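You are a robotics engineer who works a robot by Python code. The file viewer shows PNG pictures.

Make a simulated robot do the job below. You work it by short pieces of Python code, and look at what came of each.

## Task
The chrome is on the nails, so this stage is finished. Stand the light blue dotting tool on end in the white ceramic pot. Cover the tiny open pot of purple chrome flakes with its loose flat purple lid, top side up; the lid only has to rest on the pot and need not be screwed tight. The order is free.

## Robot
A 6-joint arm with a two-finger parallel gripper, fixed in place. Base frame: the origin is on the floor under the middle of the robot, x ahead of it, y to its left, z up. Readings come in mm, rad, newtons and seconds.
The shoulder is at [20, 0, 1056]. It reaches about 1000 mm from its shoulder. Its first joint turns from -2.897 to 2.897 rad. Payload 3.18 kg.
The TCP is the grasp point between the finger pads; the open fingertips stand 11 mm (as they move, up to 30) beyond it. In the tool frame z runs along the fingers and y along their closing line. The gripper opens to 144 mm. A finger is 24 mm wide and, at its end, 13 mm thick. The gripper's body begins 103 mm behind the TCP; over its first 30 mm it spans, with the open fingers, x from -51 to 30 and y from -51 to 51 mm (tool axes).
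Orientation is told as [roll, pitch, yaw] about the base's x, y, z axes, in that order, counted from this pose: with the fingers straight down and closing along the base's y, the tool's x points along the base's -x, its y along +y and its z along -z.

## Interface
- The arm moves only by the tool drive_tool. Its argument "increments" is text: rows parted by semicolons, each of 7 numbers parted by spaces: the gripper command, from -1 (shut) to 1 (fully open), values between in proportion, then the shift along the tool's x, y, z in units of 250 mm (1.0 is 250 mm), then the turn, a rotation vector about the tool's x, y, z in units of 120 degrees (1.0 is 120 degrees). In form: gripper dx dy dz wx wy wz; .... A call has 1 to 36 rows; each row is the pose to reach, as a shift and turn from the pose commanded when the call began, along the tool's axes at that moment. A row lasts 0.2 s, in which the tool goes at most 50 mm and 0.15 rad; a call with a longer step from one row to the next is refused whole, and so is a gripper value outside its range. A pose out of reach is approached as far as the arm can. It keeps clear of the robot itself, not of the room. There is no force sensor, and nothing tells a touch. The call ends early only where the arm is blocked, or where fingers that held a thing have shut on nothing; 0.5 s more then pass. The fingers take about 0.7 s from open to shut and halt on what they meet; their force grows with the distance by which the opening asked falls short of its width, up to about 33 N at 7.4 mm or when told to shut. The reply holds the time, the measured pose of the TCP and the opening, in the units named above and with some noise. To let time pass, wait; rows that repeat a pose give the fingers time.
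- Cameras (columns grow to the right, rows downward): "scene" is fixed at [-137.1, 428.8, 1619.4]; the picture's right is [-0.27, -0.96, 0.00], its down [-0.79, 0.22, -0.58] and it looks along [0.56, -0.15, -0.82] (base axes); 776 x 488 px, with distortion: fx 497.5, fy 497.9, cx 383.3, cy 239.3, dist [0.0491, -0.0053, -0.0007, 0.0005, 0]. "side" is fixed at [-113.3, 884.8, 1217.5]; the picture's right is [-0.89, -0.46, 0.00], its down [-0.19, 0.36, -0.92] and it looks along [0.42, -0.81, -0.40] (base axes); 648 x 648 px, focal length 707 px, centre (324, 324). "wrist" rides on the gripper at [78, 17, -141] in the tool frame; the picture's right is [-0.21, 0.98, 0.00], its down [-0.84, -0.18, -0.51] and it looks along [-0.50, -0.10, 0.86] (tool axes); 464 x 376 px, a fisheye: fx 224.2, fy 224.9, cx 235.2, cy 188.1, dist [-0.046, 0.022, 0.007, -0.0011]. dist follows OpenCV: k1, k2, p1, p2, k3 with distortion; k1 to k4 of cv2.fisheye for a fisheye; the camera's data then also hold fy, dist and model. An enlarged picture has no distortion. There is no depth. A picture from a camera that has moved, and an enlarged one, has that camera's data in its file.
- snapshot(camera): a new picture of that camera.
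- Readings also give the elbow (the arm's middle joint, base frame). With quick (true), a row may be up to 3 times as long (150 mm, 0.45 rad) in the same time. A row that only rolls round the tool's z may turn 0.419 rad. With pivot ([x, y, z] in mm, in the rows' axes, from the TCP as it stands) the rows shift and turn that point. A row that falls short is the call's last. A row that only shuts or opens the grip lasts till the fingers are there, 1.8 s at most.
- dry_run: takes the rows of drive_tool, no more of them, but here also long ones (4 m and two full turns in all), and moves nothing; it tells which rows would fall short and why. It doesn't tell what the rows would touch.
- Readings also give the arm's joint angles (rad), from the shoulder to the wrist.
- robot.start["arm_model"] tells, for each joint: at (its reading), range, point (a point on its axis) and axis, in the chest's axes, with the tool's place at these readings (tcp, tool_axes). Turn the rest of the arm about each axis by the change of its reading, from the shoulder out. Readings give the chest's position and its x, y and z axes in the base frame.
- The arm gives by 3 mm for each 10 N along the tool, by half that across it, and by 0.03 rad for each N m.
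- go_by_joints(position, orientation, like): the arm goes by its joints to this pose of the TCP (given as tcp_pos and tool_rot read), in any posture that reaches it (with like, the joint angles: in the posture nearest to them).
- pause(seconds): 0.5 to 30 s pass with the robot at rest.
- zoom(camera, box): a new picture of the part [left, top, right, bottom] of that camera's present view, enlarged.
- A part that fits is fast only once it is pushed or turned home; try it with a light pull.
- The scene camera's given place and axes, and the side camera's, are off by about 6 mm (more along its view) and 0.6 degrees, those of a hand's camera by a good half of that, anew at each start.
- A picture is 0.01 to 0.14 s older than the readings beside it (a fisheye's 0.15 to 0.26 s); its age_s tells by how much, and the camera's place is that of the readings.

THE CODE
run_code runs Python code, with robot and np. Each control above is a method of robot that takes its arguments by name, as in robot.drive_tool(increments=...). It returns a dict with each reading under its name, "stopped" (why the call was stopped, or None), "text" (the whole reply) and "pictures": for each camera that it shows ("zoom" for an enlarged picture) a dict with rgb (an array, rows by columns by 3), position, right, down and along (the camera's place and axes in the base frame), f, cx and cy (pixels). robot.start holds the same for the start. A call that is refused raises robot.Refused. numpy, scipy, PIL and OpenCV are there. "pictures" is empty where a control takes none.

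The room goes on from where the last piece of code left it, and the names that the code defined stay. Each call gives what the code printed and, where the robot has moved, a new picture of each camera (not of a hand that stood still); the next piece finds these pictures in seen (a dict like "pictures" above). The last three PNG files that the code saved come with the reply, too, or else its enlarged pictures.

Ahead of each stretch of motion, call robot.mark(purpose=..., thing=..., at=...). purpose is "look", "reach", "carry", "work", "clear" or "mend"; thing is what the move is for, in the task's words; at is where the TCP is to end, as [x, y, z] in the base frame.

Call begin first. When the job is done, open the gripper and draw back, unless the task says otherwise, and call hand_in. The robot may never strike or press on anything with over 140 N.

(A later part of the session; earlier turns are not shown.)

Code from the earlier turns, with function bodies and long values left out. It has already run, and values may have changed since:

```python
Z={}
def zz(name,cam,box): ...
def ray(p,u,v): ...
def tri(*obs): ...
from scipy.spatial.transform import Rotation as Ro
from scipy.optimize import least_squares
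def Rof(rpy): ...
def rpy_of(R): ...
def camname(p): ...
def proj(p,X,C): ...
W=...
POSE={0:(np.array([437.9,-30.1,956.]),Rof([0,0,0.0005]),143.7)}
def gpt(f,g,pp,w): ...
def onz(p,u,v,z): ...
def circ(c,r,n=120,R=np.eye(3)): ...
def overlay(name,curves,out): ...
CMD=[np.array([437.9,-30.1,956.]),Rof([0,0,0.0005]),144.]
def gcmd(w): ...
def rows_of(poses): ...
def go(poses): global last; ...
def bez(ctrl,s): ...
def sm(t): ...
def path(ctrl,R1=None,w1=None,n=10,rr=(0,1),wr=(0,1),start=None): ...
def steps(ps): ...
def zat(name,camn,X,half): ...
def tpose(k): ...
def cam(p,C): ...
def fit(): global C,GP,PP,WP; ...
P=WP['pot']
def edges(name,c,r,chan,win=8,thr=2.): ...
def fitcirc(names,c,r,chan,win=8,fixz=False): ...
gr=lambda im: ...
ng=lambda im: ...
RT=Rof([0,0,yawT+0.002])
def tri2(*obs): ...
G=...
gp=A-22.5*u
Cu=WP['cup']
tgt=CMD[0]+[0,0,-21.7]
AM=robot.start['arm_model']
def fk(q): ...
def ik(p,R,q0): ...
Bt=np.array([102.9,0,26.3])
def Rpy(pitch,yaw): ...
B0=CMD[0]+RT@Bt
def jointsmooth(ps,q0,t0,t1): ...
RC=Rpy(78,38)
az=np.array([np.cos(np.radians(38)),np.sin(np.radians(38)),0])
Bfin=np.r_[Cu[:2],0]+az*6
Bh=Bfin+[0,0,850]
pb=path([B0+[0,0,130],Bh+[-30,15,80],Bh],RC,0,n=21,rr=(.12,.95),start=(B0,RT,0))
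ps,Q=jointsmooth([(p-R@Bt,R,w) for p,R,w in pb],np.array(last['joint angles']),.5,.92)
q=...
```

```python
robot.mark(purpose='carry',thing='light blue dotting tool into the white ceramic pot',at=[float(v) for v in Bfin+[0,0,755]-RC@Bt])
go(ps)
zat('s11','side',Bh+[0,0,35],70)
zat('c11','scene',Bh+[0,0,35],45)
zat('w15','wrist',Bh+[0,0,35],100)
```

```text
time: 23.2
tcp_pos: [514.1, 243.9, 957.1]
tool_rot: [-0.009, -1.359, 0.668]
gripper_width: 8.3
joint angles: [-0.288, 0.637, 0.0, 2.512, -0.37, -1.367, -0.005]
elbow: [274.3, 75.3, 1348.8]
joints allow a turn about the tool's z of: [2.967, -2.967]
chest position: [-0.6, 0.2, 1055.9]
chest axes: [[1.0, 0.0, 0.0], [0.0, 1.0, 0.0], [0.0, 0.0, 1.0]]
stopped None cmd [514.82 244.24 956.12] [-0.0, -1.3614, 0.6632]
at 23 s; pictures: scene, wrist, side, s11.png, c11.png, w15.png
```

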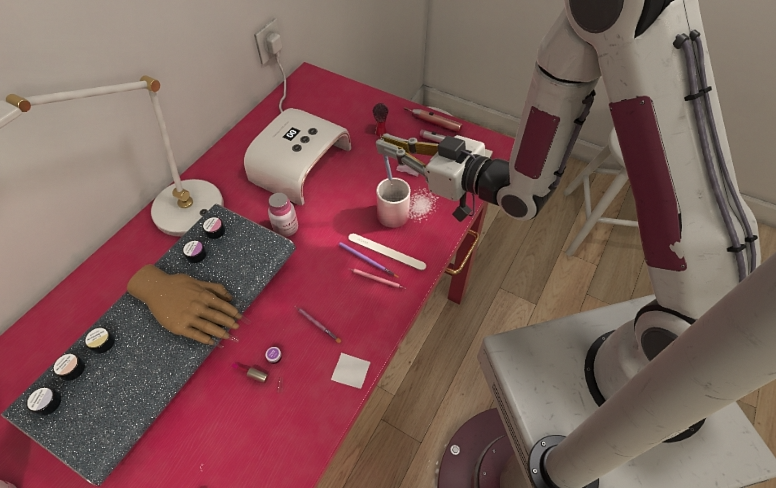

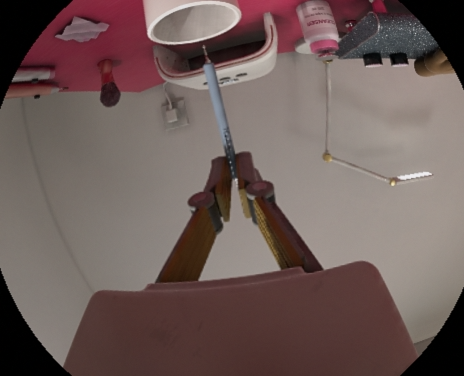

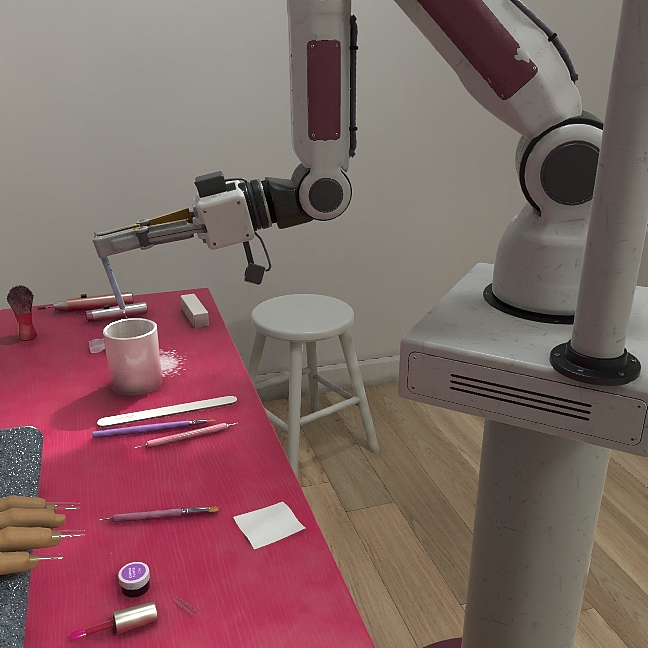

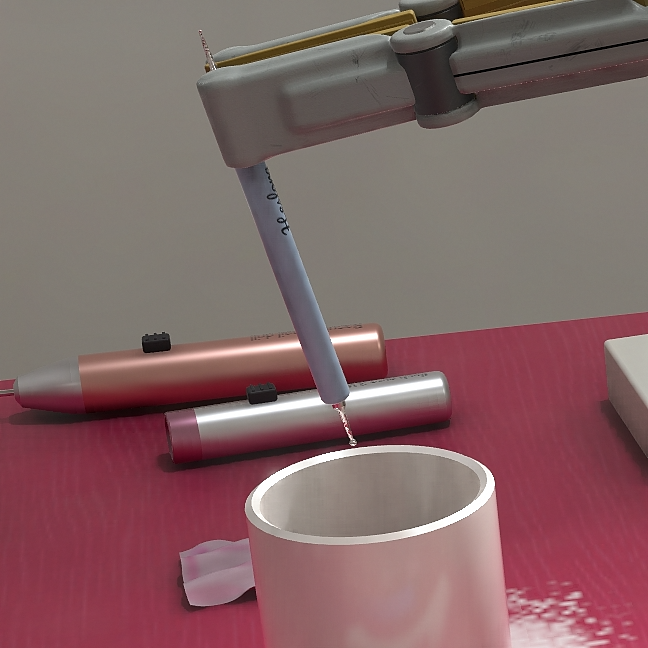

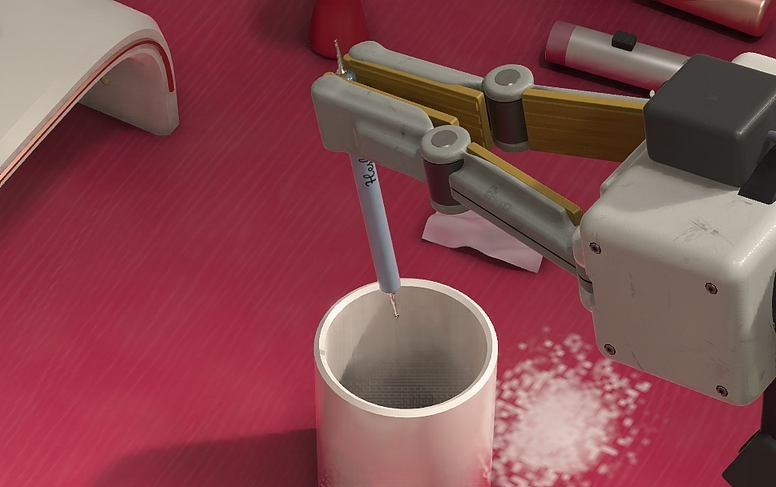

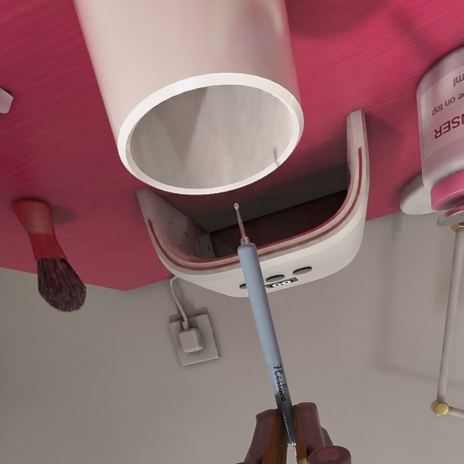

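```python
b1,e1=tri2(('s11',353,443),('c11',396.5,317)); a1,e2=tri2(('s11',200.5,31),('c11',336,40)); print(b1,e1,a1,e2,b1-Cu,np.linalg.norm(a1-b1))
cu=fitcirc(['s11','c11'],Cu,30.5,gr,5)
err=np.r_[(cu[:2]+az[:2]*7)-b1[:2],0]; print(err)
if np.linalg.norm(err)<6:
    tgt=CMD[0]+err+[0,0,755.5-b1[2]]
    ps=path([tgt],n=10); steps(ps); go(ps)
    zat('s12','side',Cu+[0,0,0],60)
    zat('c12','scene',Cu+[0,0,0],32)
    zat('w16','wrist',Cu+[0,0,20],70)
```

```text
[514.82 246.38 849.21] [0.06, 0.06] [536.49 262.41 971.82] [0.17, 0.17] [ 1.32  3.17 17.07] 125.53920190578651
['s11', 'c11'] [514.1  242.68 831.98  30.87] [119, 109] 0.091
[4.79 0.61 0.  ]
max step 13.887728717871347 0.0
time: 25.6
tcp_pos: [519.2, 244.8, 861.7]
tool_rot: [-0.006, -1.359, 0.665]
gripper_width: 8.3
joint angles: [-0.283, 0.946, 0.0, 2.414, -0.367, -1.562, -0.08]
elbow: [344.8, 94.5, 1254.2]
joints allow a turn about the tool's z of: [2.967, -2.793]
chest position: [-0.6, 0.2, 1055.9]
chest axes: [[1.0, 0.0, 0.0], [0.0, 1.0, 0.0], [0.0, 0.0, 1.0]]
stopped None cmd [519.61 244.85 862.41] [-0.0, -1.3614, 0.6632]
at 26 s; pictures: scene, wrist, side, s12.png, c12.png, w16.png
```

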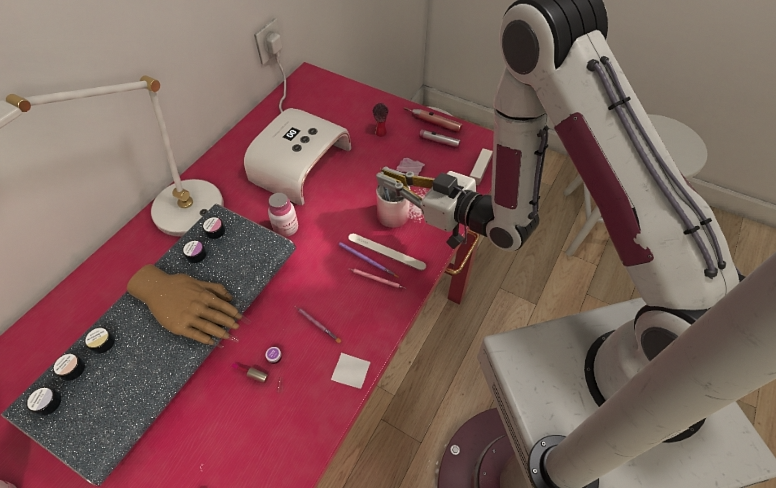

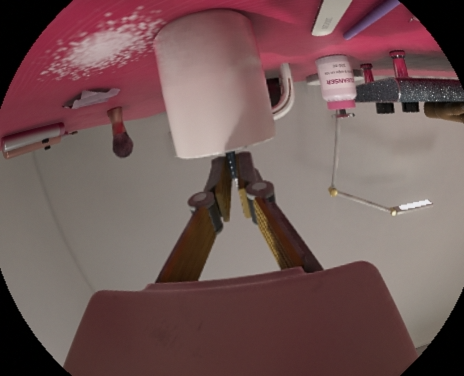

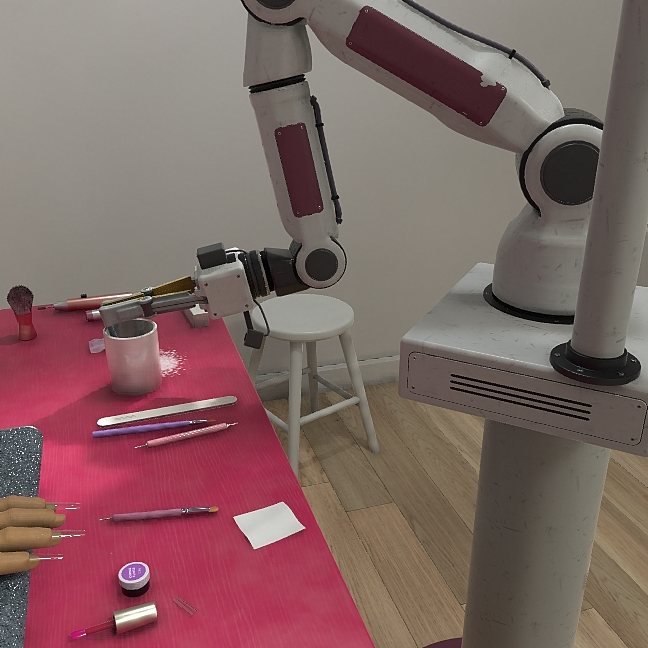

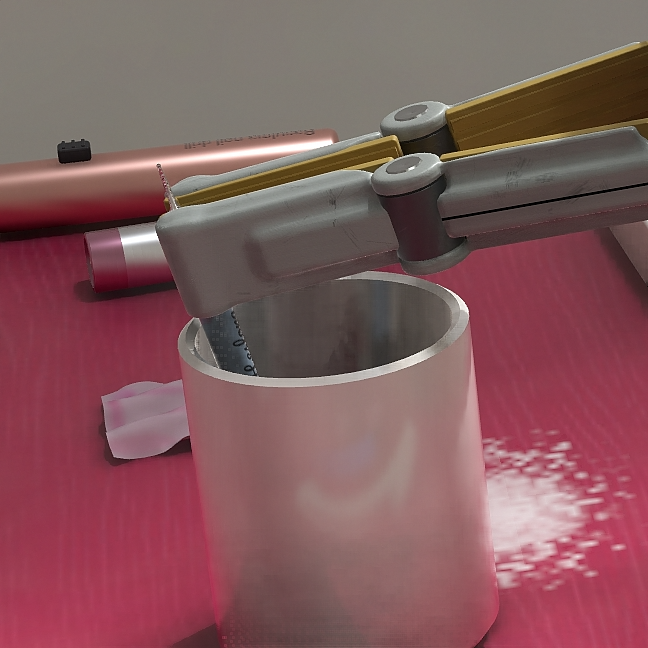

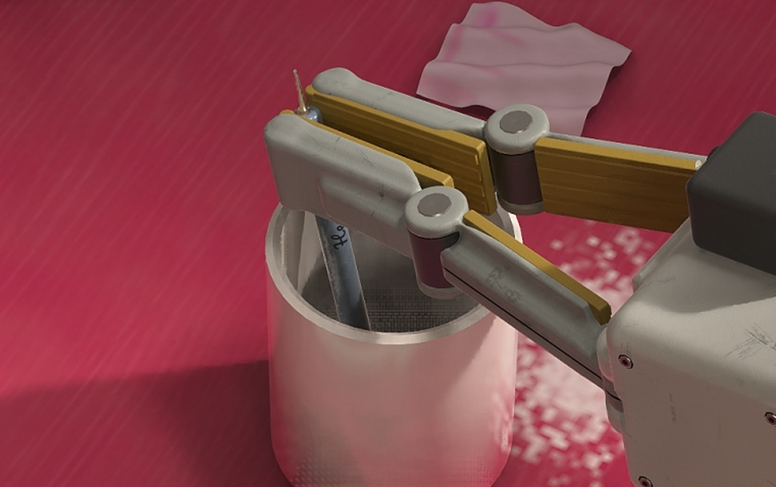

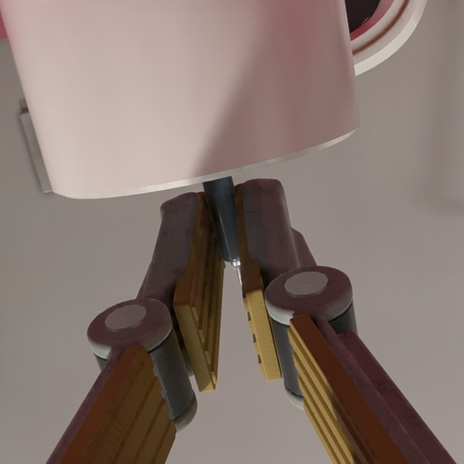

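```python
a2,e=tri2(('s12',159,166),('c12',295,71)); print(a2,e,a2-a1)
zat('n4','scene',[205,534,748],15)
zat('n5','scene',[283,580,837],22)
zat('n6','side',[283,580,837],40)
```

```text
[542.22 262.45 876.86] [0.12, 0.12] [  5.74   0.04 -94.96]
at 26 s; pictures: n4.png, n5.png, n6.png
```

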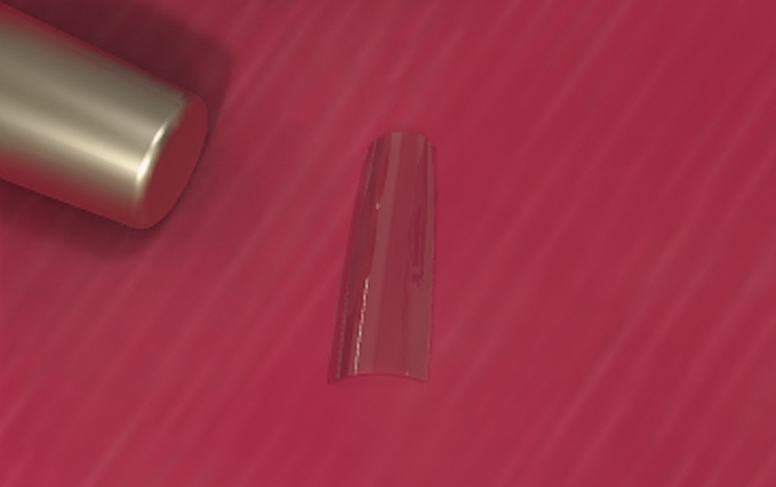

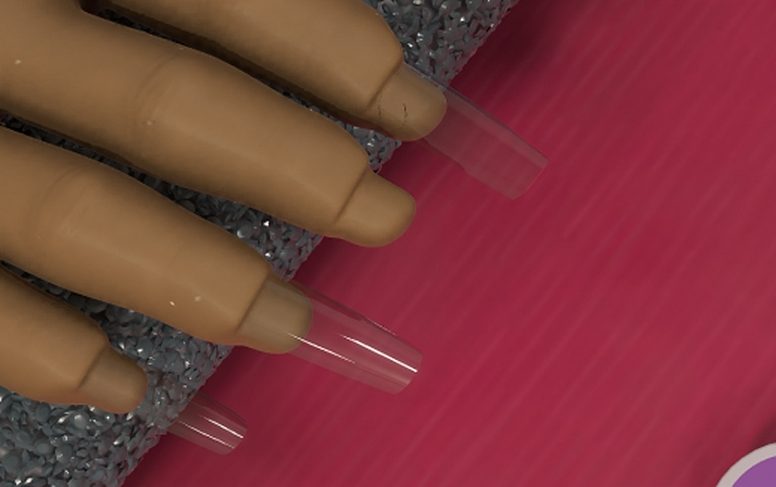

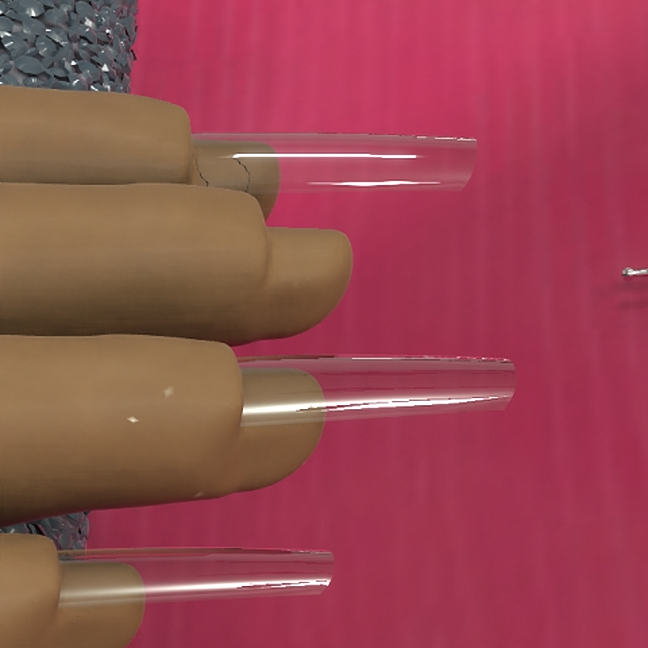

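```python
for nm,o in {'baseL':(('n4',328,383),('n3',396,497)),'baseR':(('n4',427,382),('n3',523,403)),'tipL':(('n4',367,147),('n3',161,272))}.items(): print(nm,tri2(*o),onz(Z['n4'],o[0][1],o[0][2],747.5))
print('tipR',onz(Z['n4'],437,148,747.5))
print('ring tip outer',tri2(('n5',402,393),('n6',505,410)),'index tip inner',tri2(('n5',515,199),('n6',462,190)),'little',tri2(('n5',229,455),('n6',322,594)))
for nm,(a,b) in {'ring in':(423,357),'ring out':(402,393),'idx in':(515,199),'idx out':(548,163),'cut1':(371,171),'cut2':(331,231),'midtip':(412,222),'rcut1':(272,272),'rcut2':(235,339),'ringtip':(310,328)}.items(): print(nm,onz(Z['n5'],a,b,837))
zz('r1','side',[0,410,108,518])
zz('r2','scene',[240,180,340,270])
zat('r3','wrist',[490,490,820],45)
```

```text
baseL (array([191.9 , 542.61, 747.69]), [0.12, 0.12]) [192.1  542.67 747.5 ]
baseR (array([189.4 , 532.12, 747.45]), [0.02, 0.02]) [189.36 532.11 747.5 ]
tipL (array([217.32, 534.7 , 748.19]), [0.04, 0.04]) [217.57 534.77 747.5 ]
tipR [215.4 527.2 747.5]
ring tip outer (array([258.25, 580.84, 836.8 ]), [0.19, 0.19]) index tip inner (array([284.17, 560.47, 839.69]), [0.03, 0.03]) little (array([255.52, 606.98, 835.79]), [0.19, 0.19])
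ring in [262.99 577.09 837.  ]
ring out [257.96 580.71 837.  ]
idx in [285.6  560.91 837.  ]
idx out [290.38 555.34 837.  ]
cut1 [296.16 581.86 837.  ]
cut2 [287.58 588.7  837.  ]
midtip [285.85 576.57 837.  ]
rcut1 [283.05 597.99 837.  ]
rcut2 [273.38 604.3  837.  ]
ringtip [272.23 593.18 837.  ]
r1 (648, 648, 3) {'position': array([-113.3,  884.8, 1217.5]), 'right': array([-0.89, -0.46,  0.  ]), 'down': array([-0.19,  0.36, -0.92]), 'along': array([ 0.42, -0.81, -0.4 ]), 'f': 4239.5, 'cx': 1944.0, 'cy': -516.0, 'age_s': 0.056}
r2 (487, 776, 3) {'position': array([-137.1,  428.8, 1619.4]), 'right': array([-0.27, -0.96,  0.  ]), 'down': array([-0.79,  0.22, -0.58]), 'along': array([ 0.56, -0.15, -0.82]), 'f': 2699.0, 'cx': 892.5, 'cy': 321.0, 'age_s': 0.071}
at 26 s; pictures: r1.png, r2.png, r3.png
```

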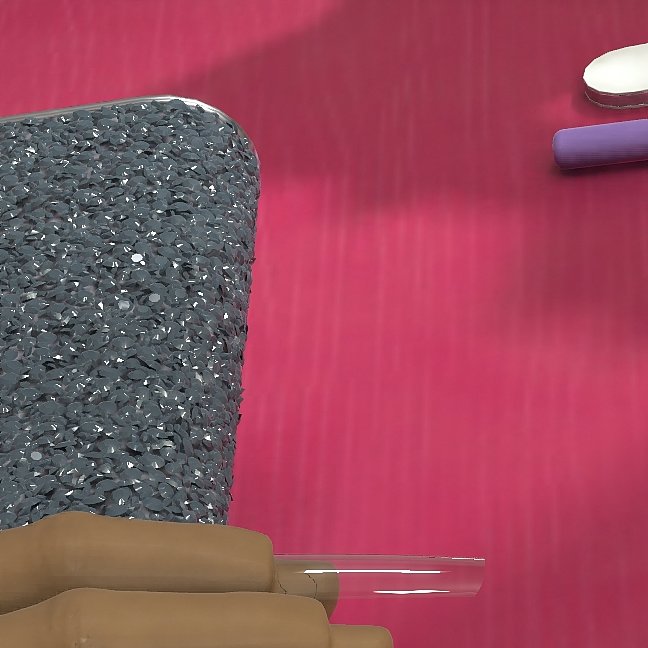

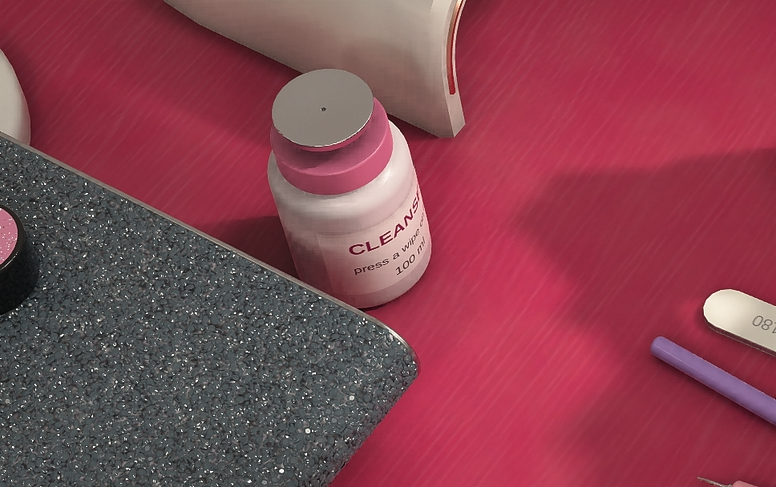

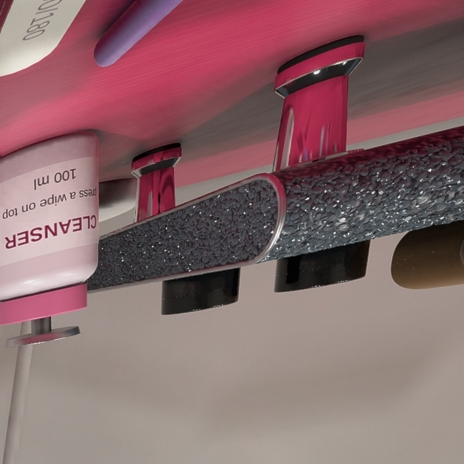

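```python
p0=CMD[0].copy(); back=p0-RC[:,2]*55+[0,0,35]
robot.mark(purpose='clear',thing='light blue dotting tool',at=[float(v) for v in back])
p1=p0+[0,0,-1.2]+az*1.0
ps=[(p1,RC,0),(p1,RC,14),(p1,RC,28)]+path([p1-RC[:,2]*35,back],RC,34,n=5,start=(p1,RC,28))
print(robot.dry_run(increments=rows_of(ps))['text'])
print(ik(back,RC,np.array(last['joint angles'])))
```

```text
would fall short: row 7, 8 (row 7: joint 3 at its end (1 is at the shoulder); short by 11.0 mm and 0.0 rad; no clear posture reaches the last pose from here; it does with the tool turned by [-0.087, 0.175, 0.175] rad about the base axes)
[-0.2   0.81 -0.    2.6  -0.45 -1.61 -0.12]
at 26 s; pictures: scene, wrist, side
```

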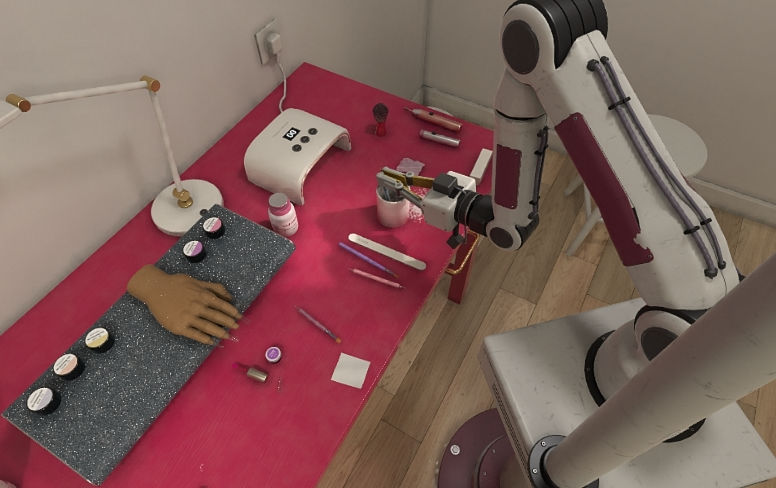

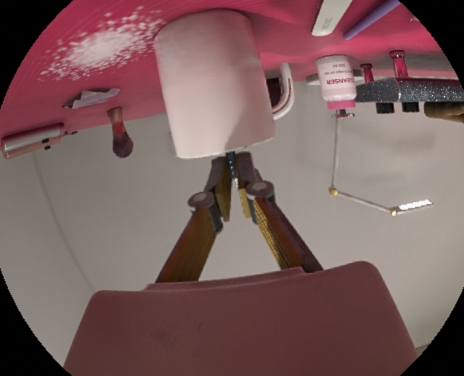

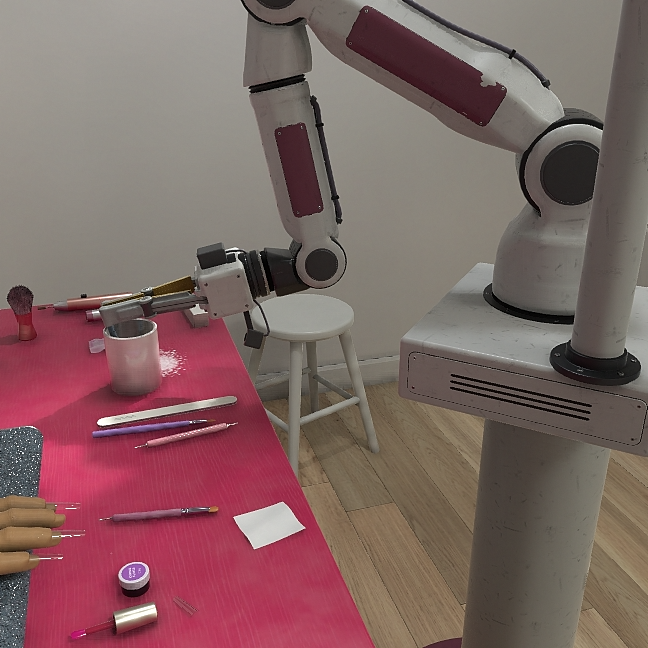

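```python
RB=Rpy(73,38); back=p0-RC[:,2]*20+[0,0,65]
robot.mark(purpose='clear',thing='light blue dotting tool',at=[float(v) for v in back])
ps=[(p1,RC,0),(p1,RC,14),(p1,RC,28)]+path([p1-RC[:,2]*22+[0,0,5],back],RB,34,n=6,start=(p1,RC,28))
t=robot.dry_run(increments=rows_of(ps))['text']; print(t)
if t.startswith('every'):
    go(ps)
    zat('s13','side',Cu+[0,0,0],60)
    zat('c13','scene',Cu+[0,0,0],32)
```

```text
every row is in reach
time: 28.9
tcp_pos: [503.5, 233.6, 932.2]
tool_rot: [0.0, -1.273, 0.668]
gripper_width: 35.2
joint angles: [-0.262, 0.644, 0.0, 2.531, -0.4, -1.304, -0.014]
elbow: [280.1, 67.4, 1348.5]
joints allow a turn about the tool's z of: [2.967, -2.967]
chest position: [-0.6, 0.2, 1055.9]
chest axes: [[1.0, 0.0, 0.0], [0.0, 1.0, 0.0], [0.0, 0.0, 1.0]]
stopped None cmd [504.2  232.81 931.57] [0.0, -1.2741, 0.6632]
at 29 s; pictures: scene, wrist, side, s13.png, c13.png
```

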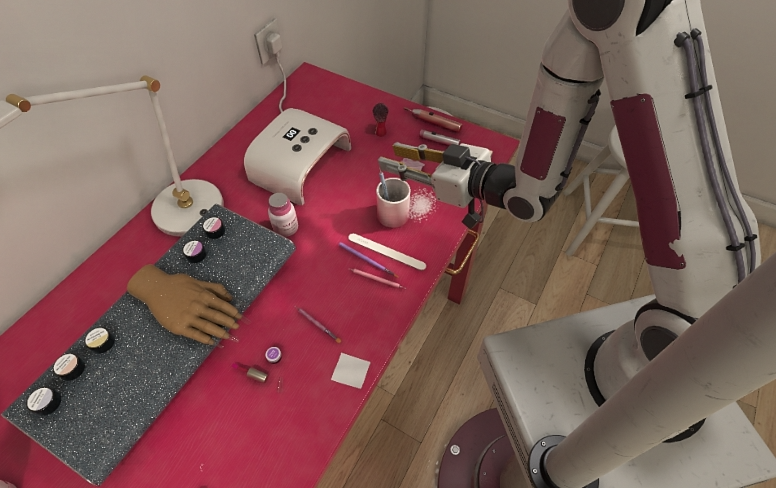

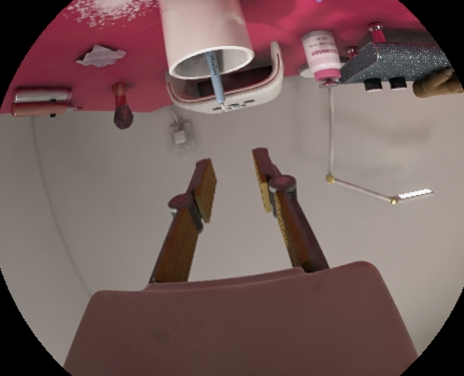

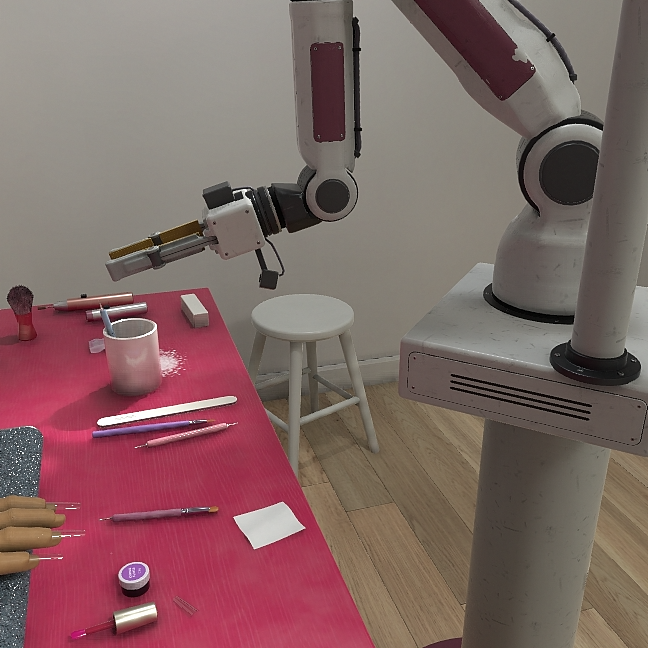

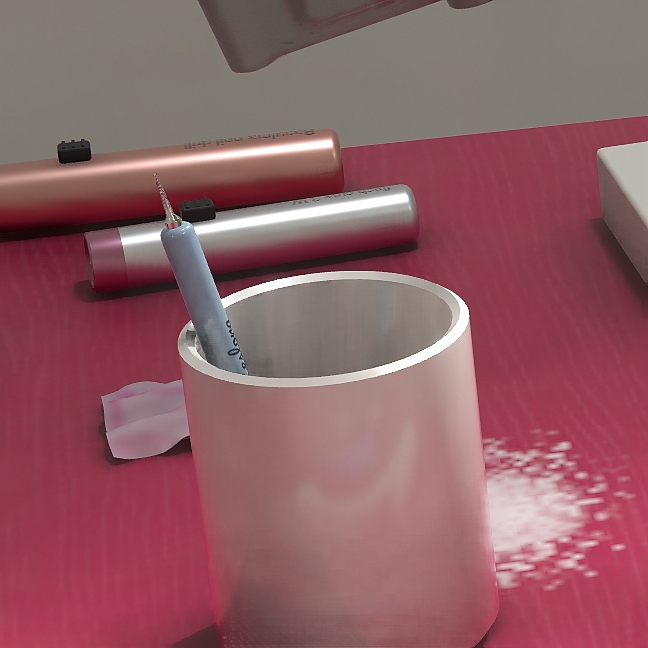

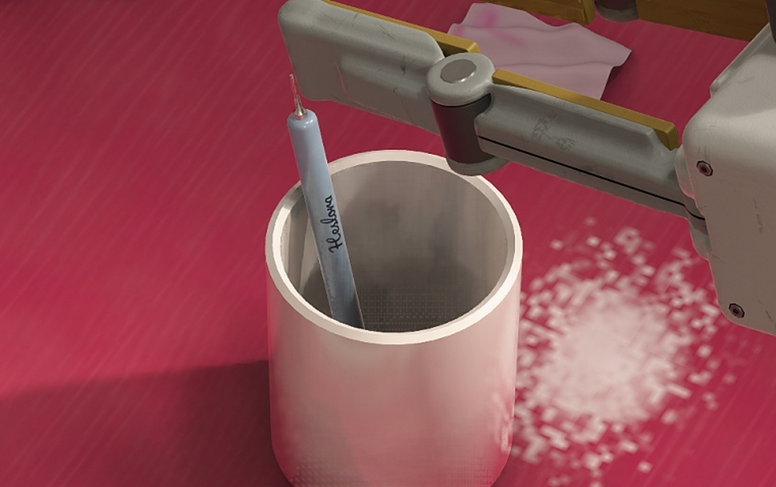

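```python
def Rhor(azdeg,down=0,s=1):
    a=np.radians(azdeg);d=np.radians(down)
    z=np.array([np.cos(a)*np.cos(d),np.sin(a)*np.cos(d),-np.sin(d)]); x=s*np.array([-np.sin(a),np.cos(a),0]); return np.array([x,np.cross(z,x),z]).T
Nb=np.array([190.7,537.4,747.5]);Nt=np.array([216.3,530.95,747.5]);Nc=(Nb+Nt)/2; na=(Nt-Nb)/np.linalg.norm(Nt-Nb); print(Nc,np.degrees(np.arctan2(na[1],na[0])),np.linalg.norm(Nt-Nb))
RI=Rhor(51.4)
for nm,tipp,q0 in [('insert',[277.7,568.5,840],[-1.4,1.1,0,2.1,.5,-1.6,1.5]),('pre',[260,546,840],[-1.4,1.1,0,2.1,.5,-1.6,1.5]),('block',[565,12,773],[.5,1.2,0,2,-1.4,-1.6,1.3]),('edge',[500,29,749],[.5,1.2,0,2,-1.4,-1.6,1.3])]:
    p=np.array(tipp)-RI[:,2]*28.5; q=ik(p,RI,np.array(q0,float)); print(nm,q,fk(q)[2][3],fk(q)[2][5])
    print(robot.dry_run(increments=rows_of([(p,RI,20)]))['text'])
zat('bl1','side',[580,10,765],30)
zat('bl2','scene',[580,10,765],25)
```

```text
[203.5  534.17 747.5 ] -14.141518093624551 26.400047348442396
insert [-1.36  1.16 -0.    2.18  0.47 -1.75  1.66] [ 100.37  367.58 1177.31] [ 93.99 338.32 839.95]
would fall short: row 1 (row 1: joint 3 at its end (1 is at the shoulder); short by 346.0 mm and 1.344 rad; another posture of the arm reaches the last pose)
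pre [-1.39  1.17  0.    2.25  0.51 -1.82  1.71] [  86.19  371.5  1173.88] [ 76.29 315.82 839.95]
would fall short: row 1 (row 1: joint 3 at its end (1 is at the shoulder); short by 361.0 mm and 1.414 rad; another posture of the arm reaches the last pose)
block [ 0.54  1.34 -0.    1.83 -1.44 -1.57  1.55] [ 355.21 -202.44 1110.26] [ 381.29 -218.17  772.95]
every row is in reach
edge [ 0.6   1.4   0.    1.96 -1.5  -1.59  1.35] [ 346.14 -221.45 1085.71] [ 316.28 -201.17  748.96]
every row is in reach
at 29 s; pictures: scene, wrist, side, bl1.png, bl2.png
```

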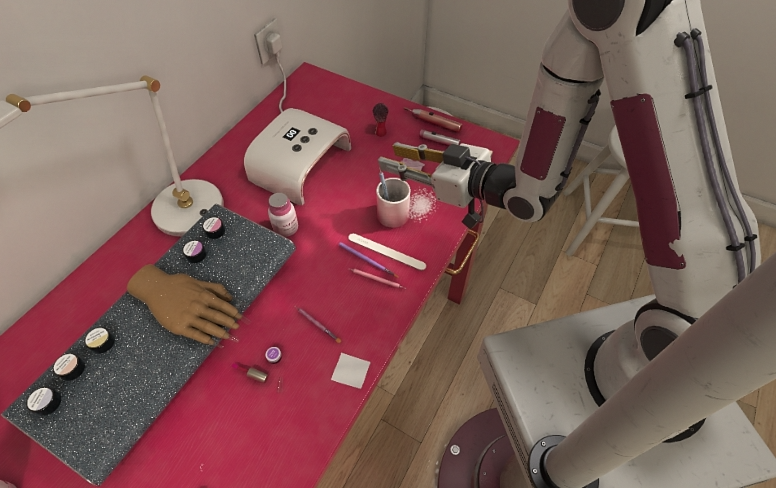

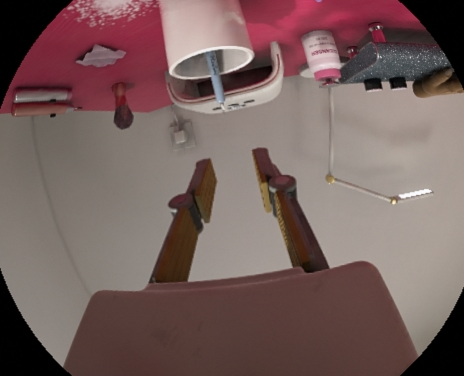

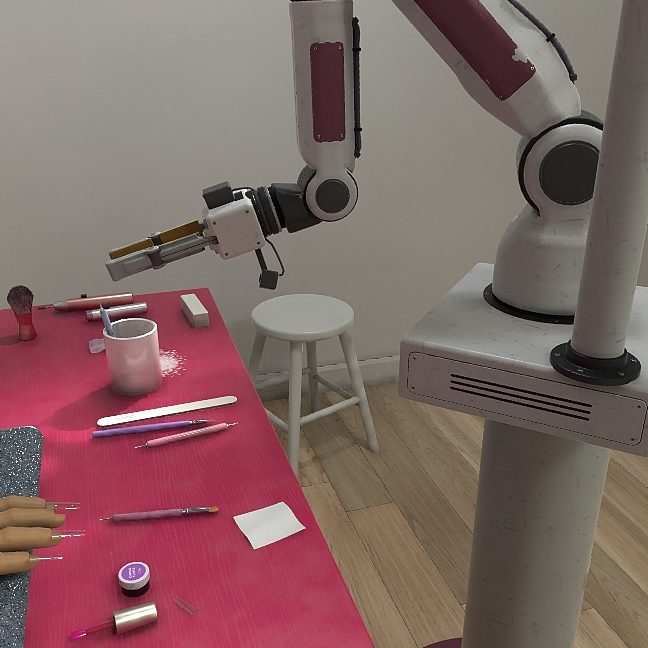

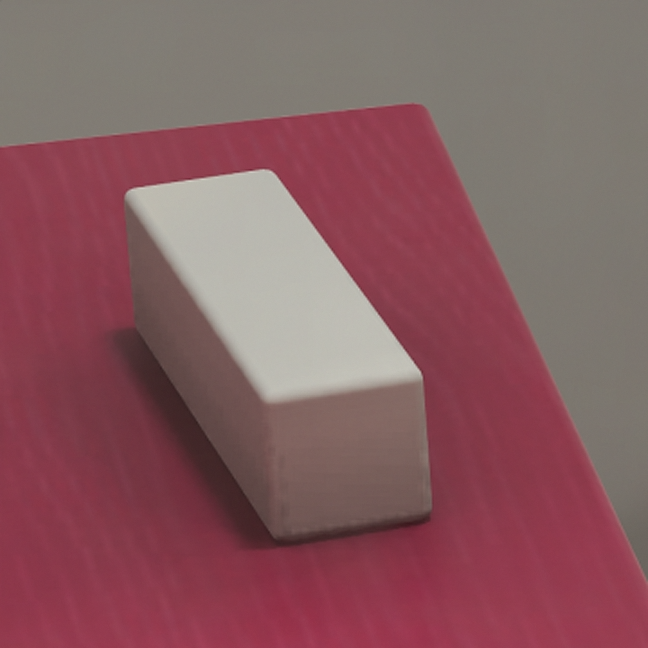

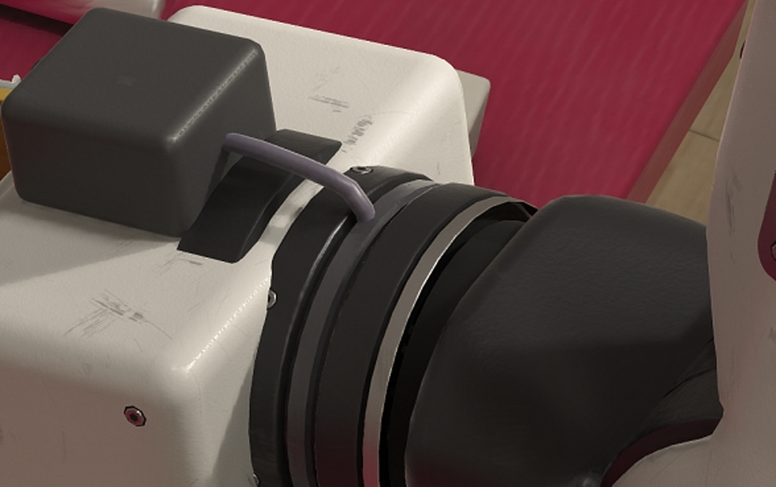

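```python
def cyl(c,r,z0,z1): return np.concatenate([circ([c[0],c[1],z],r,24) for z in np.linspace(z0,z1,max(2,int((z1-z0)/8)))]+[circ([c[0],c[1],z1],r/2,12)])
def caps(a,b,r):
    a=np.array(a,float);b=np.array(b,float);d=(b-a)/np.linalg.norm(b-a);x=np.cross(d,[0,0,1]);x/=np.linalg.norm(x);R=np.array([x,np.cross(d,x),d]).T
    return np.concatenate([circ(a+(b-a)*t,r,13,R) for t in np.linspace(0,1,max(2,int(np.linalg.norm(b-a)/4)))])
fd=np.array([.623,.782,0])
OB={'cup':cyl(Cu,35,747,832),'rod':caps([530,255,820],[543,264,877],4.5),'pot':cyl(P,13.2,747,765),'cap':caps([218,555,755.5],[238,583,755.5],8.5),'bottle':cyl([540,472],27,747,856),
'rest':np.concatenate([caps(np.array([440,460,803])+k*np.array([.707,.707,0]),np.array([100,800,803])+k*np.array([.707,.707,0]),16) for k in range(8,170,25)]),
'block':caps([554,40,759.5],[626.5,-19,759.5],16),'brush':cyl([745,215],20,747,850),'uv':np.concatenate([caps([630+k,450+k,800],[760+k,315+k,800],50) for k in (0,60)])}
for nm,t in {'index':[286.5,557.5,840.5],'ring':[260.5,578.7,837.8],'little':[257.3,605.3,836.8]}.items():
    t=np.array(t); OB[nm]=np.concatenate([caps(t,t+fd*17,4),caps(t+fd*17-[0,0,4],t+fd*110,10)])
OB['mid']=caps([285,576,835],[350,657,842],10); OB['palm']=caps([330,670,835],[400,760,835],40)
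def ext(w): return 30.45-(76.8-np.sqrt(76.8**2-(w/2+14.3-35)**2))
def boxes(w):
    e=ext(w);h=w/2; b=[([-51,-51,-170],[30,51,-103]),([30,-10,-175],[104,42,-115]),([-48,-55,-315],[48,55,-170])]
    for lo,hi in [([-12.5,h,e-51],[12.5,h+14,e]),([-13.5,h,e-70],[13.5,h+24,e-51]),([-13,min(h,22),-103],[13,max(h+24,44),e-70])]:
        b+=[(lo,hi),([lo[0],-hi[1],lo[2]],[hi[0],-lo[1],hi[2]])]
    return b
def clear(ps,sub=3):
    q=[tuple(CMD)]+list(ps); out={}
    for i,(a,b) in enumerate(zip(q,q[1:])):
        for t in np.arange(1,sub+1)/sub:
            p=a[0]*(1-t)+np.asarray(b[0])*t; R=a[1]@Ro.from_rotvec(Ro.from_matrix(a[1].T@b[1]).as_rotvec()*t).as_matrix()
            for n,X in OB.items():
                Y=(X-p)@R; d=min(np.linalg.norm(np.maximum(np.maximum(lo-Y,Y-hi),0),axis=1).min() for lo,hi in boxes(max(b[2],a[2])))
                if n not in out or d<out[n][0]: out[n]=(round(float(d),1),i+1)
    print('clearance',{k:v for k,v in out.items() if v[0]<80})
def jpath(qs,w1,n,wr=(0,1)):
    out=[]
    for i in range(1,n+1):
        a,b,_=fk(bez(qs,sm(i/n))); out.append((a,Ro.from_matrix(b).as_matrix(),CMD[2]+(w1-CMD[2])*np.clip((i/n-wr[0])/(wr[1]-wr[0]),0,1)))
    return out
qa=ik(CMD[0],CMD[1],np.array(last['joint angles']))
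qI=np.array([-1.39,1.17,0,2.25,.51,-1.82,1.71])
print(robot.dry_run(increments=rows_of(jpath([qa,np.r_[-1.2,.7,0,2.2,0,-1.4,1.],qI],20,20)))['text'])
RN=Rof([0,0,np.radians(75.9)]); hov=np.array([Nc[0],Nc[1],747.3+30.4+25])
qe=ik(hov,RN,np.array([-1.2,.8,0,1.7,0,.6,0])); qu=ik(hov+[-15,-30,130],RN,qe); q1=qa+[-.15,-.3,0,-.15,.3,.5,0]
ps=jpath([qa,q1,qu,qe],35,24); ps[-1]=(hov,RN,35); steps(ps); clear(ps)
for p,R,w in ps[::2]: print(p+R[:,2]*30,np.degrees(rpy_of(R)))
print(robot.dry_run(increments=rows_of(ps))['text'])
sv=list(CMD); CMD[:]=[hov,RN,35]; clear([(hov-[0,0,25],RN,35)]); CMD[:]=sv
```

```text
every row is in reach
max step 47.99384481266906 0.13178738255858635
clearance {'cup': (79.1, 1), 'rod': (41.2, 1), 'pot': (10.1, 24), 'cap': (14.3, 24), 'bottle': (54.1, 12), 'rest': (46.2, 15), 'index': (21.4, 16), 'ring': (36.3, 16), 'little': (61.8, 17), 'mid': (36.7, 16)}
[528.   250.65 923.78] [ -0.54 -72.92  38.39]
[536.06 253.84 929.52] [ -4.08 -71.98  41.07]
[546.52 267.57 933.4 ] [ -8.09 -69.03  44.46]
[549.88 300.39 928.14] [ -9.57 -63.02  46.82]
[532.42 354.4  911.93] [ -8.46 -53.65  49.07]
[482.57 418.95 889.35] [ -6.32 -41.56  52.98]
[404.57 474.37 867.48] [ -4.17 -28.46  58.83]
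[320.98 507.95 849.18] [ -2.39 -16.54  65.36]
[255.7  522.87 831.22] [-1.1  -7.62 70.85]
[218.55 528.97 810.27] [-0.35 -2.43 74.26]
[205.02 532.24 788.94] [-0.05 -0.37 75.65]
[203.39 533.95 774.74] [-0.   -0.01 75.9 ]
every row is in reach
clearance {'pot': (7.0, 1), 'cap': (8.1, 1), 'rest': (73.9, 1), 'index': (41.6, 1), 'ring': (39.4, 1), 'little': (50.5, 1), 'mid': (40.8, 1)}
at 29 s; pictures: scene, wrist, side
```

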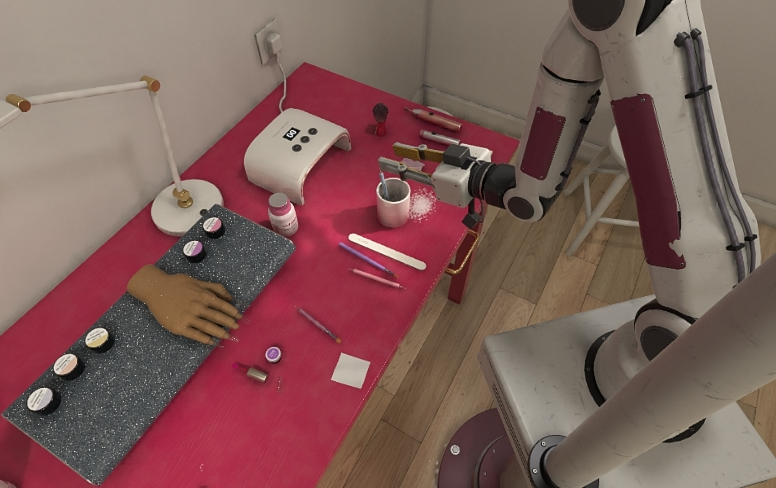

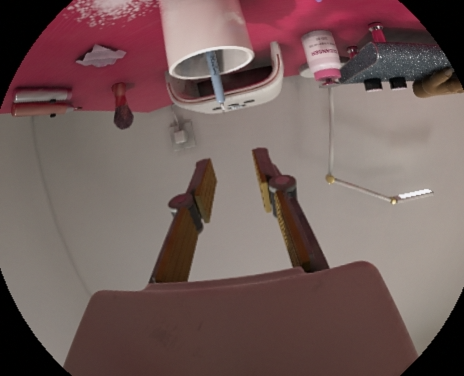

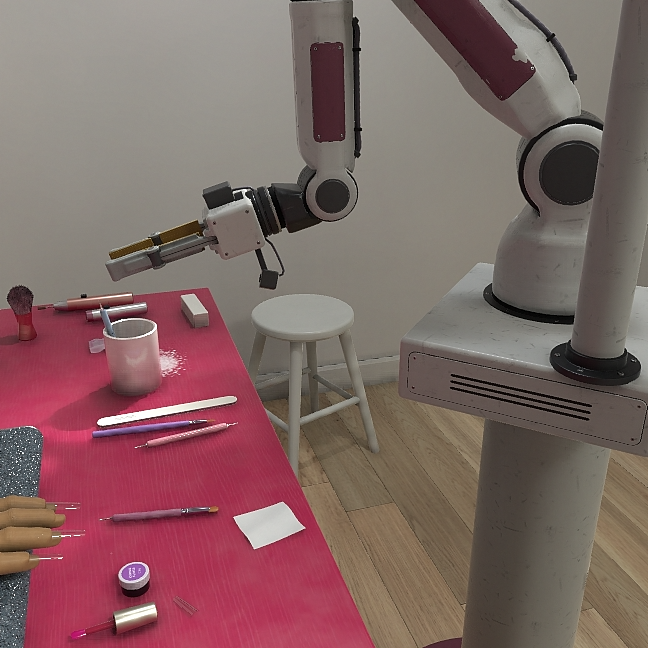

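```python
hov=np.array([Nc[0],Nc[1]-.6,747.3+30.4+20])
qe=ik(hov,RN,qe); qu=ik(hov+[-45,-110,130],RN,qe)
ps=jpath([qa,q1,qu,qe],35,24); ps[-1]=(hov,RN,35); steps(ps); clear(ps)
t=robot.dry_run(increments=rows_of(ps))['text']; print(t)
if t.startswith('every'):
    robot.mark(purpose='mend',thing='nail tip knocked off the practice hand',at=[float(Nc[0]),float(Nc[1]),778.])
    go(ps)
    zat('s14','side',Nc+[0,0,40],60)
    zat('c14','scene',Nc+[0,0,30],28)
    zat('w17','wrist',Nc+[0,0,25],65)
```

```text
max step 45.378016895624754 0.1319026861266183
clearance {'cup': (79.1, 1), 'rod': (41.2, 1), 'pot': (7.3, 24), 'cap': (12.0, 24), 'rest': (69.4, 14), 'index': (41.9, 24), 'ring': (43.0, 24), 'little': (67.5, 24), 'mid': (53.3, 24)}
every row is in reach
time: 34.1
tcp_pos: [203.4, 533.7, 798.4]
tool_rot: [-0.003, -0.003, 1.322]
gripper_width: 35.2
joint angles: [-1.241, 0.827, 0.0, 1.602, -0.003, 0.709, -0.08]
elbow: [120.9, 298.8, 1292.1]
joints allow a turn about the tool's z of: [2.967, -2.793]
chest position: [-0.6, 0.2, 1055.9]
chest axes: [[1.0, 0.0, 0.0], [0.0, 1.0, 0.0], [0.0, 0.0, 1.0]]
stopped None cmd [203.5  533.57 797.7 ] [0.0, 0.0, 1.3247]
at 34 s; pictures: scene, wrist, side, s14.png, c14.png, w17.png
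```

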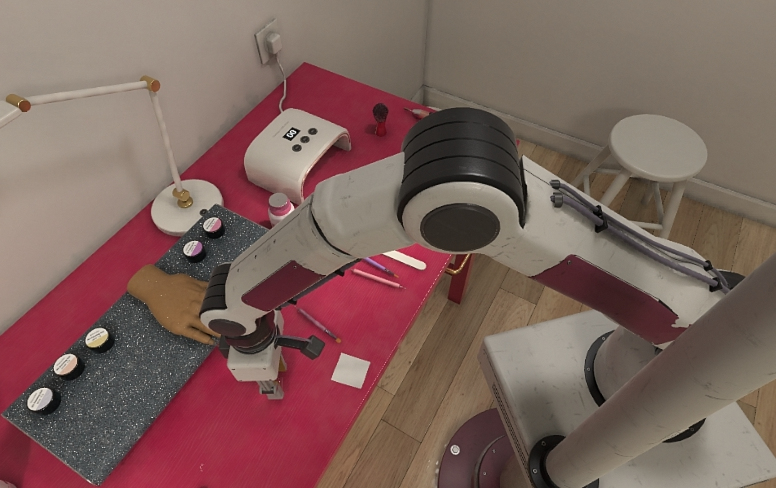

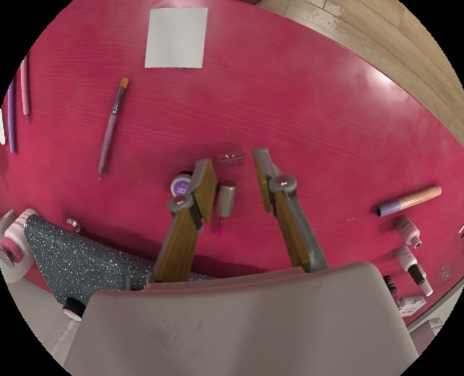

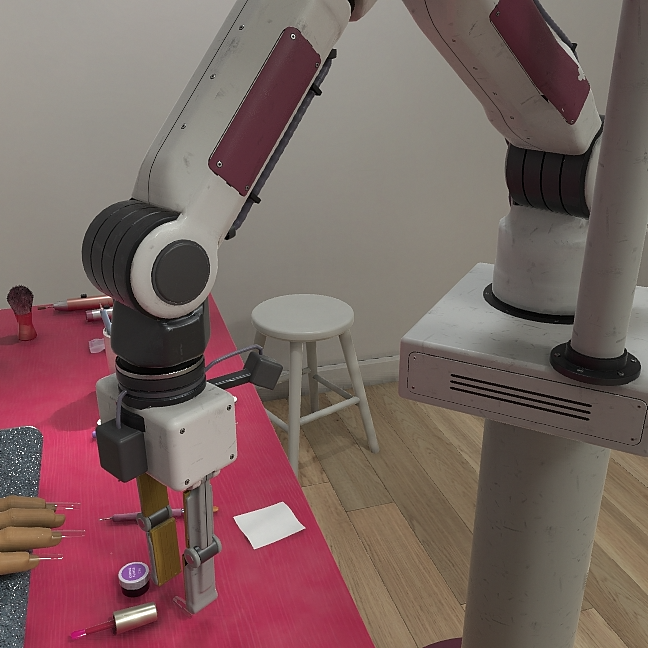

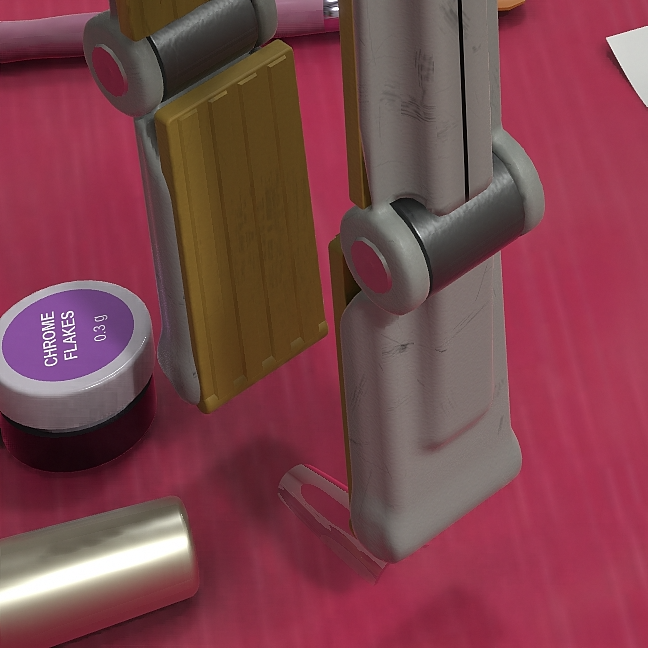

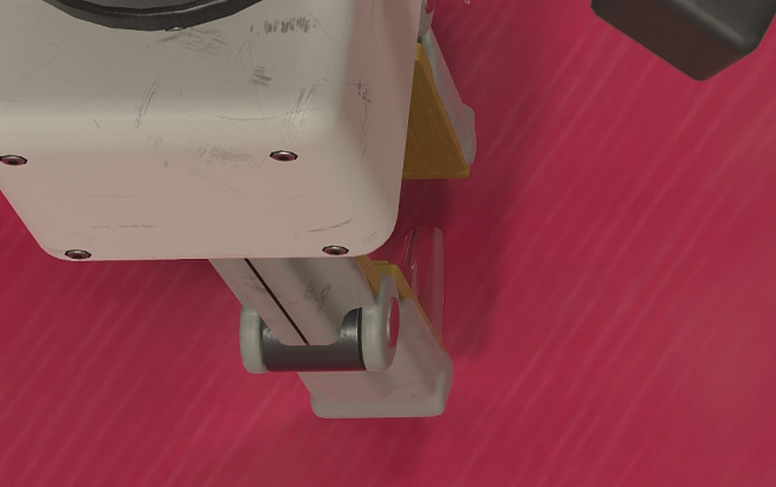

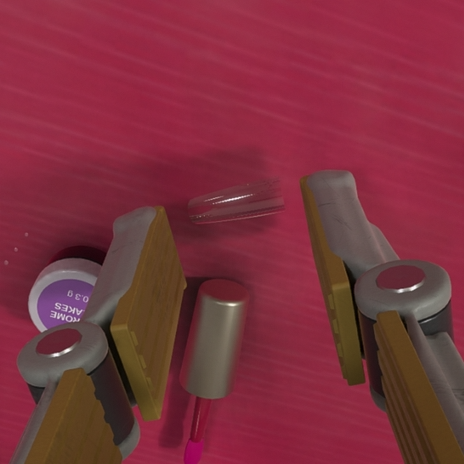

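```python
POSE[4]=(np.array([203.3,534.0,798.0]),Rof([-.002,-.003,1.322]),35.2); Z['w17']['pose']=4
G+=[(4,'s--','c14',12,160,1.5),(4,'s+-','c14',284,156,1.5),(4,'s-+','c14',78,254.5,1.5),(4,'s++','c14',335.5,250.5,1.5),
(4,'c--','s14',208,415,3),(4,'c+-','s14',328,332,3),(4,'c+-','c14',470,177,3),(4,'h+','w17',400,277,1.5),(4,'h-','w17',58,341,1.5),(4,'c+-','w17',163,206,3),(4,'c--','w17',187,284,3),(4,'c++','w17',299,178,3)]
W['nbL']=[('n4',328,383,2),('n3',396,497,2),('w17',284.5,209.5,1)]; W['nbR']=[('n4',427,382,2),('n3',523,403,2),('w17',277.5,177,1.5)]
fit()
t,R=tpose(4); tip=t+R@[0,0,PP[4][6]]; print('tip',tip,'nail rel',R.T@(Nc-tip))
```

```text
cost 55.926537581258785 
C [[ -1.61   5.45  12.42   0.79 -12.95  -2.67]
 [  1.53   4.86  -2.16   3.65  -2.28   0.06]
 [ -0.62  -0.73  -4.44  -4.92   7.45   1.85]] 
g [  20.99   49.31 -157.58 -115.48   13.31   14.32   60.69   12.01] ring [ 78.73 881.93   0.3 ]
0 [-0.07 -0.   -0.83 -0.47  0.57  0.91 10.79  0.54] [437.83 -30.1  955.17] [ 0.47  0.57 -0.41]
1 [ 0.76  0.12  0.86  0.36 -1.37 -2.54 30.32  0.38] [126.46 453.62 808.56] [  -1.37   -2.87 -348.96]
2 [ 0.07 -0.46  0.28  1.4  -0.36  0.23 30.6   0.15] [127.07 452.34 779.38] [  -2.4    -2.36 -351.73]
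3 [ 0.03 -0.17 -0.07  1.15 -1.73  0.72 29.21  0.4 ] [353.73 429.23 799.53] [  1.85  -0.72 700.77]
4 [-0.34  0.41 -0.04 -1.93  1.54 -0.32 29.77  0.25] [202.96 534.41 797.96] [  -0.07   -1.46 1322.32]
lid [127.03 453.03 754.97] [0.34 0.34 0.9 ]
pot [257.17 536.31 760.25] [0.43 0.4  0.91]
cup [513.41 243.16 832.3 ] [0.93 0.75 1.15]
tipA [370.99 444.01 751.84] [0.45 0.41 0.89]
tipB [275.22 363.04 751.85] [0.36 0.36 0.88]
speck [349.42 450.55 747.6 ] [0.45 0.41 0.91]
p1 [232.62 418.65 750.35] [0.55 0.53 1.  ]
p2 [203.   371.19 747.87] [0.52 0.56 1.  ]
p3 [160.46 398.93 749.09] [0.64 0.71 1.28]
p4 [189.99 446.58 748.14] [0.64 0.57 1.19]
b1 [547.2   30.58 770.66] [1.88 1.75 1.94]
b2 [561.29  49.85 771.73] [1.23 0.96 1.48]
b3 [633.47  -8.88 772.07] [1.57 1.22 1.69]
b4 [619.46 -28.42 771.39] [1.53 1.22 1.69]
pl1 [-23.81 182.81 888.85] [0.43 0.85 1.15]
pl2 [-51.66 208.59 889.2 ] [0.42 0.83 1.14]
corner [143.35 199.38 880.77] [2.11 3.37 3.06]
d1 [275.15 520.41 747.55] [0.43 0.4  0.91]
d2 [269.93 518.1  747.55] [0.44 0.39 0.93]
d3 [264.2  515.37 747.54] [0.44 0.39 0.93]
d4 [307.28 513.53 747.55] [0.48 0.43 0.91]
brushtip [348.96 485.1  751.26] [0.45 0.41 0.92]
nbL [192.08 542.47 747.79] [0.39 0.39 0.9 ]
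nbR [189.52 532.1  747.72] [0.39 0.4  0.91]
[(('cam', 0), array([-0.4,  1.4,  1.2,  0.1, -1.9, -0.4])), (('cam', 2), array([-0.3, -0.3, -0.8, -1.3,  1.9,  0.5])), (('brushtip', 'w12'), array([-0.3,  2.3]))]
tip [202.97 534.45 768.19] nail rel [ 0.17 -0.58 20.69]
at 34 s; pictures: none, as the robot has not moved
```

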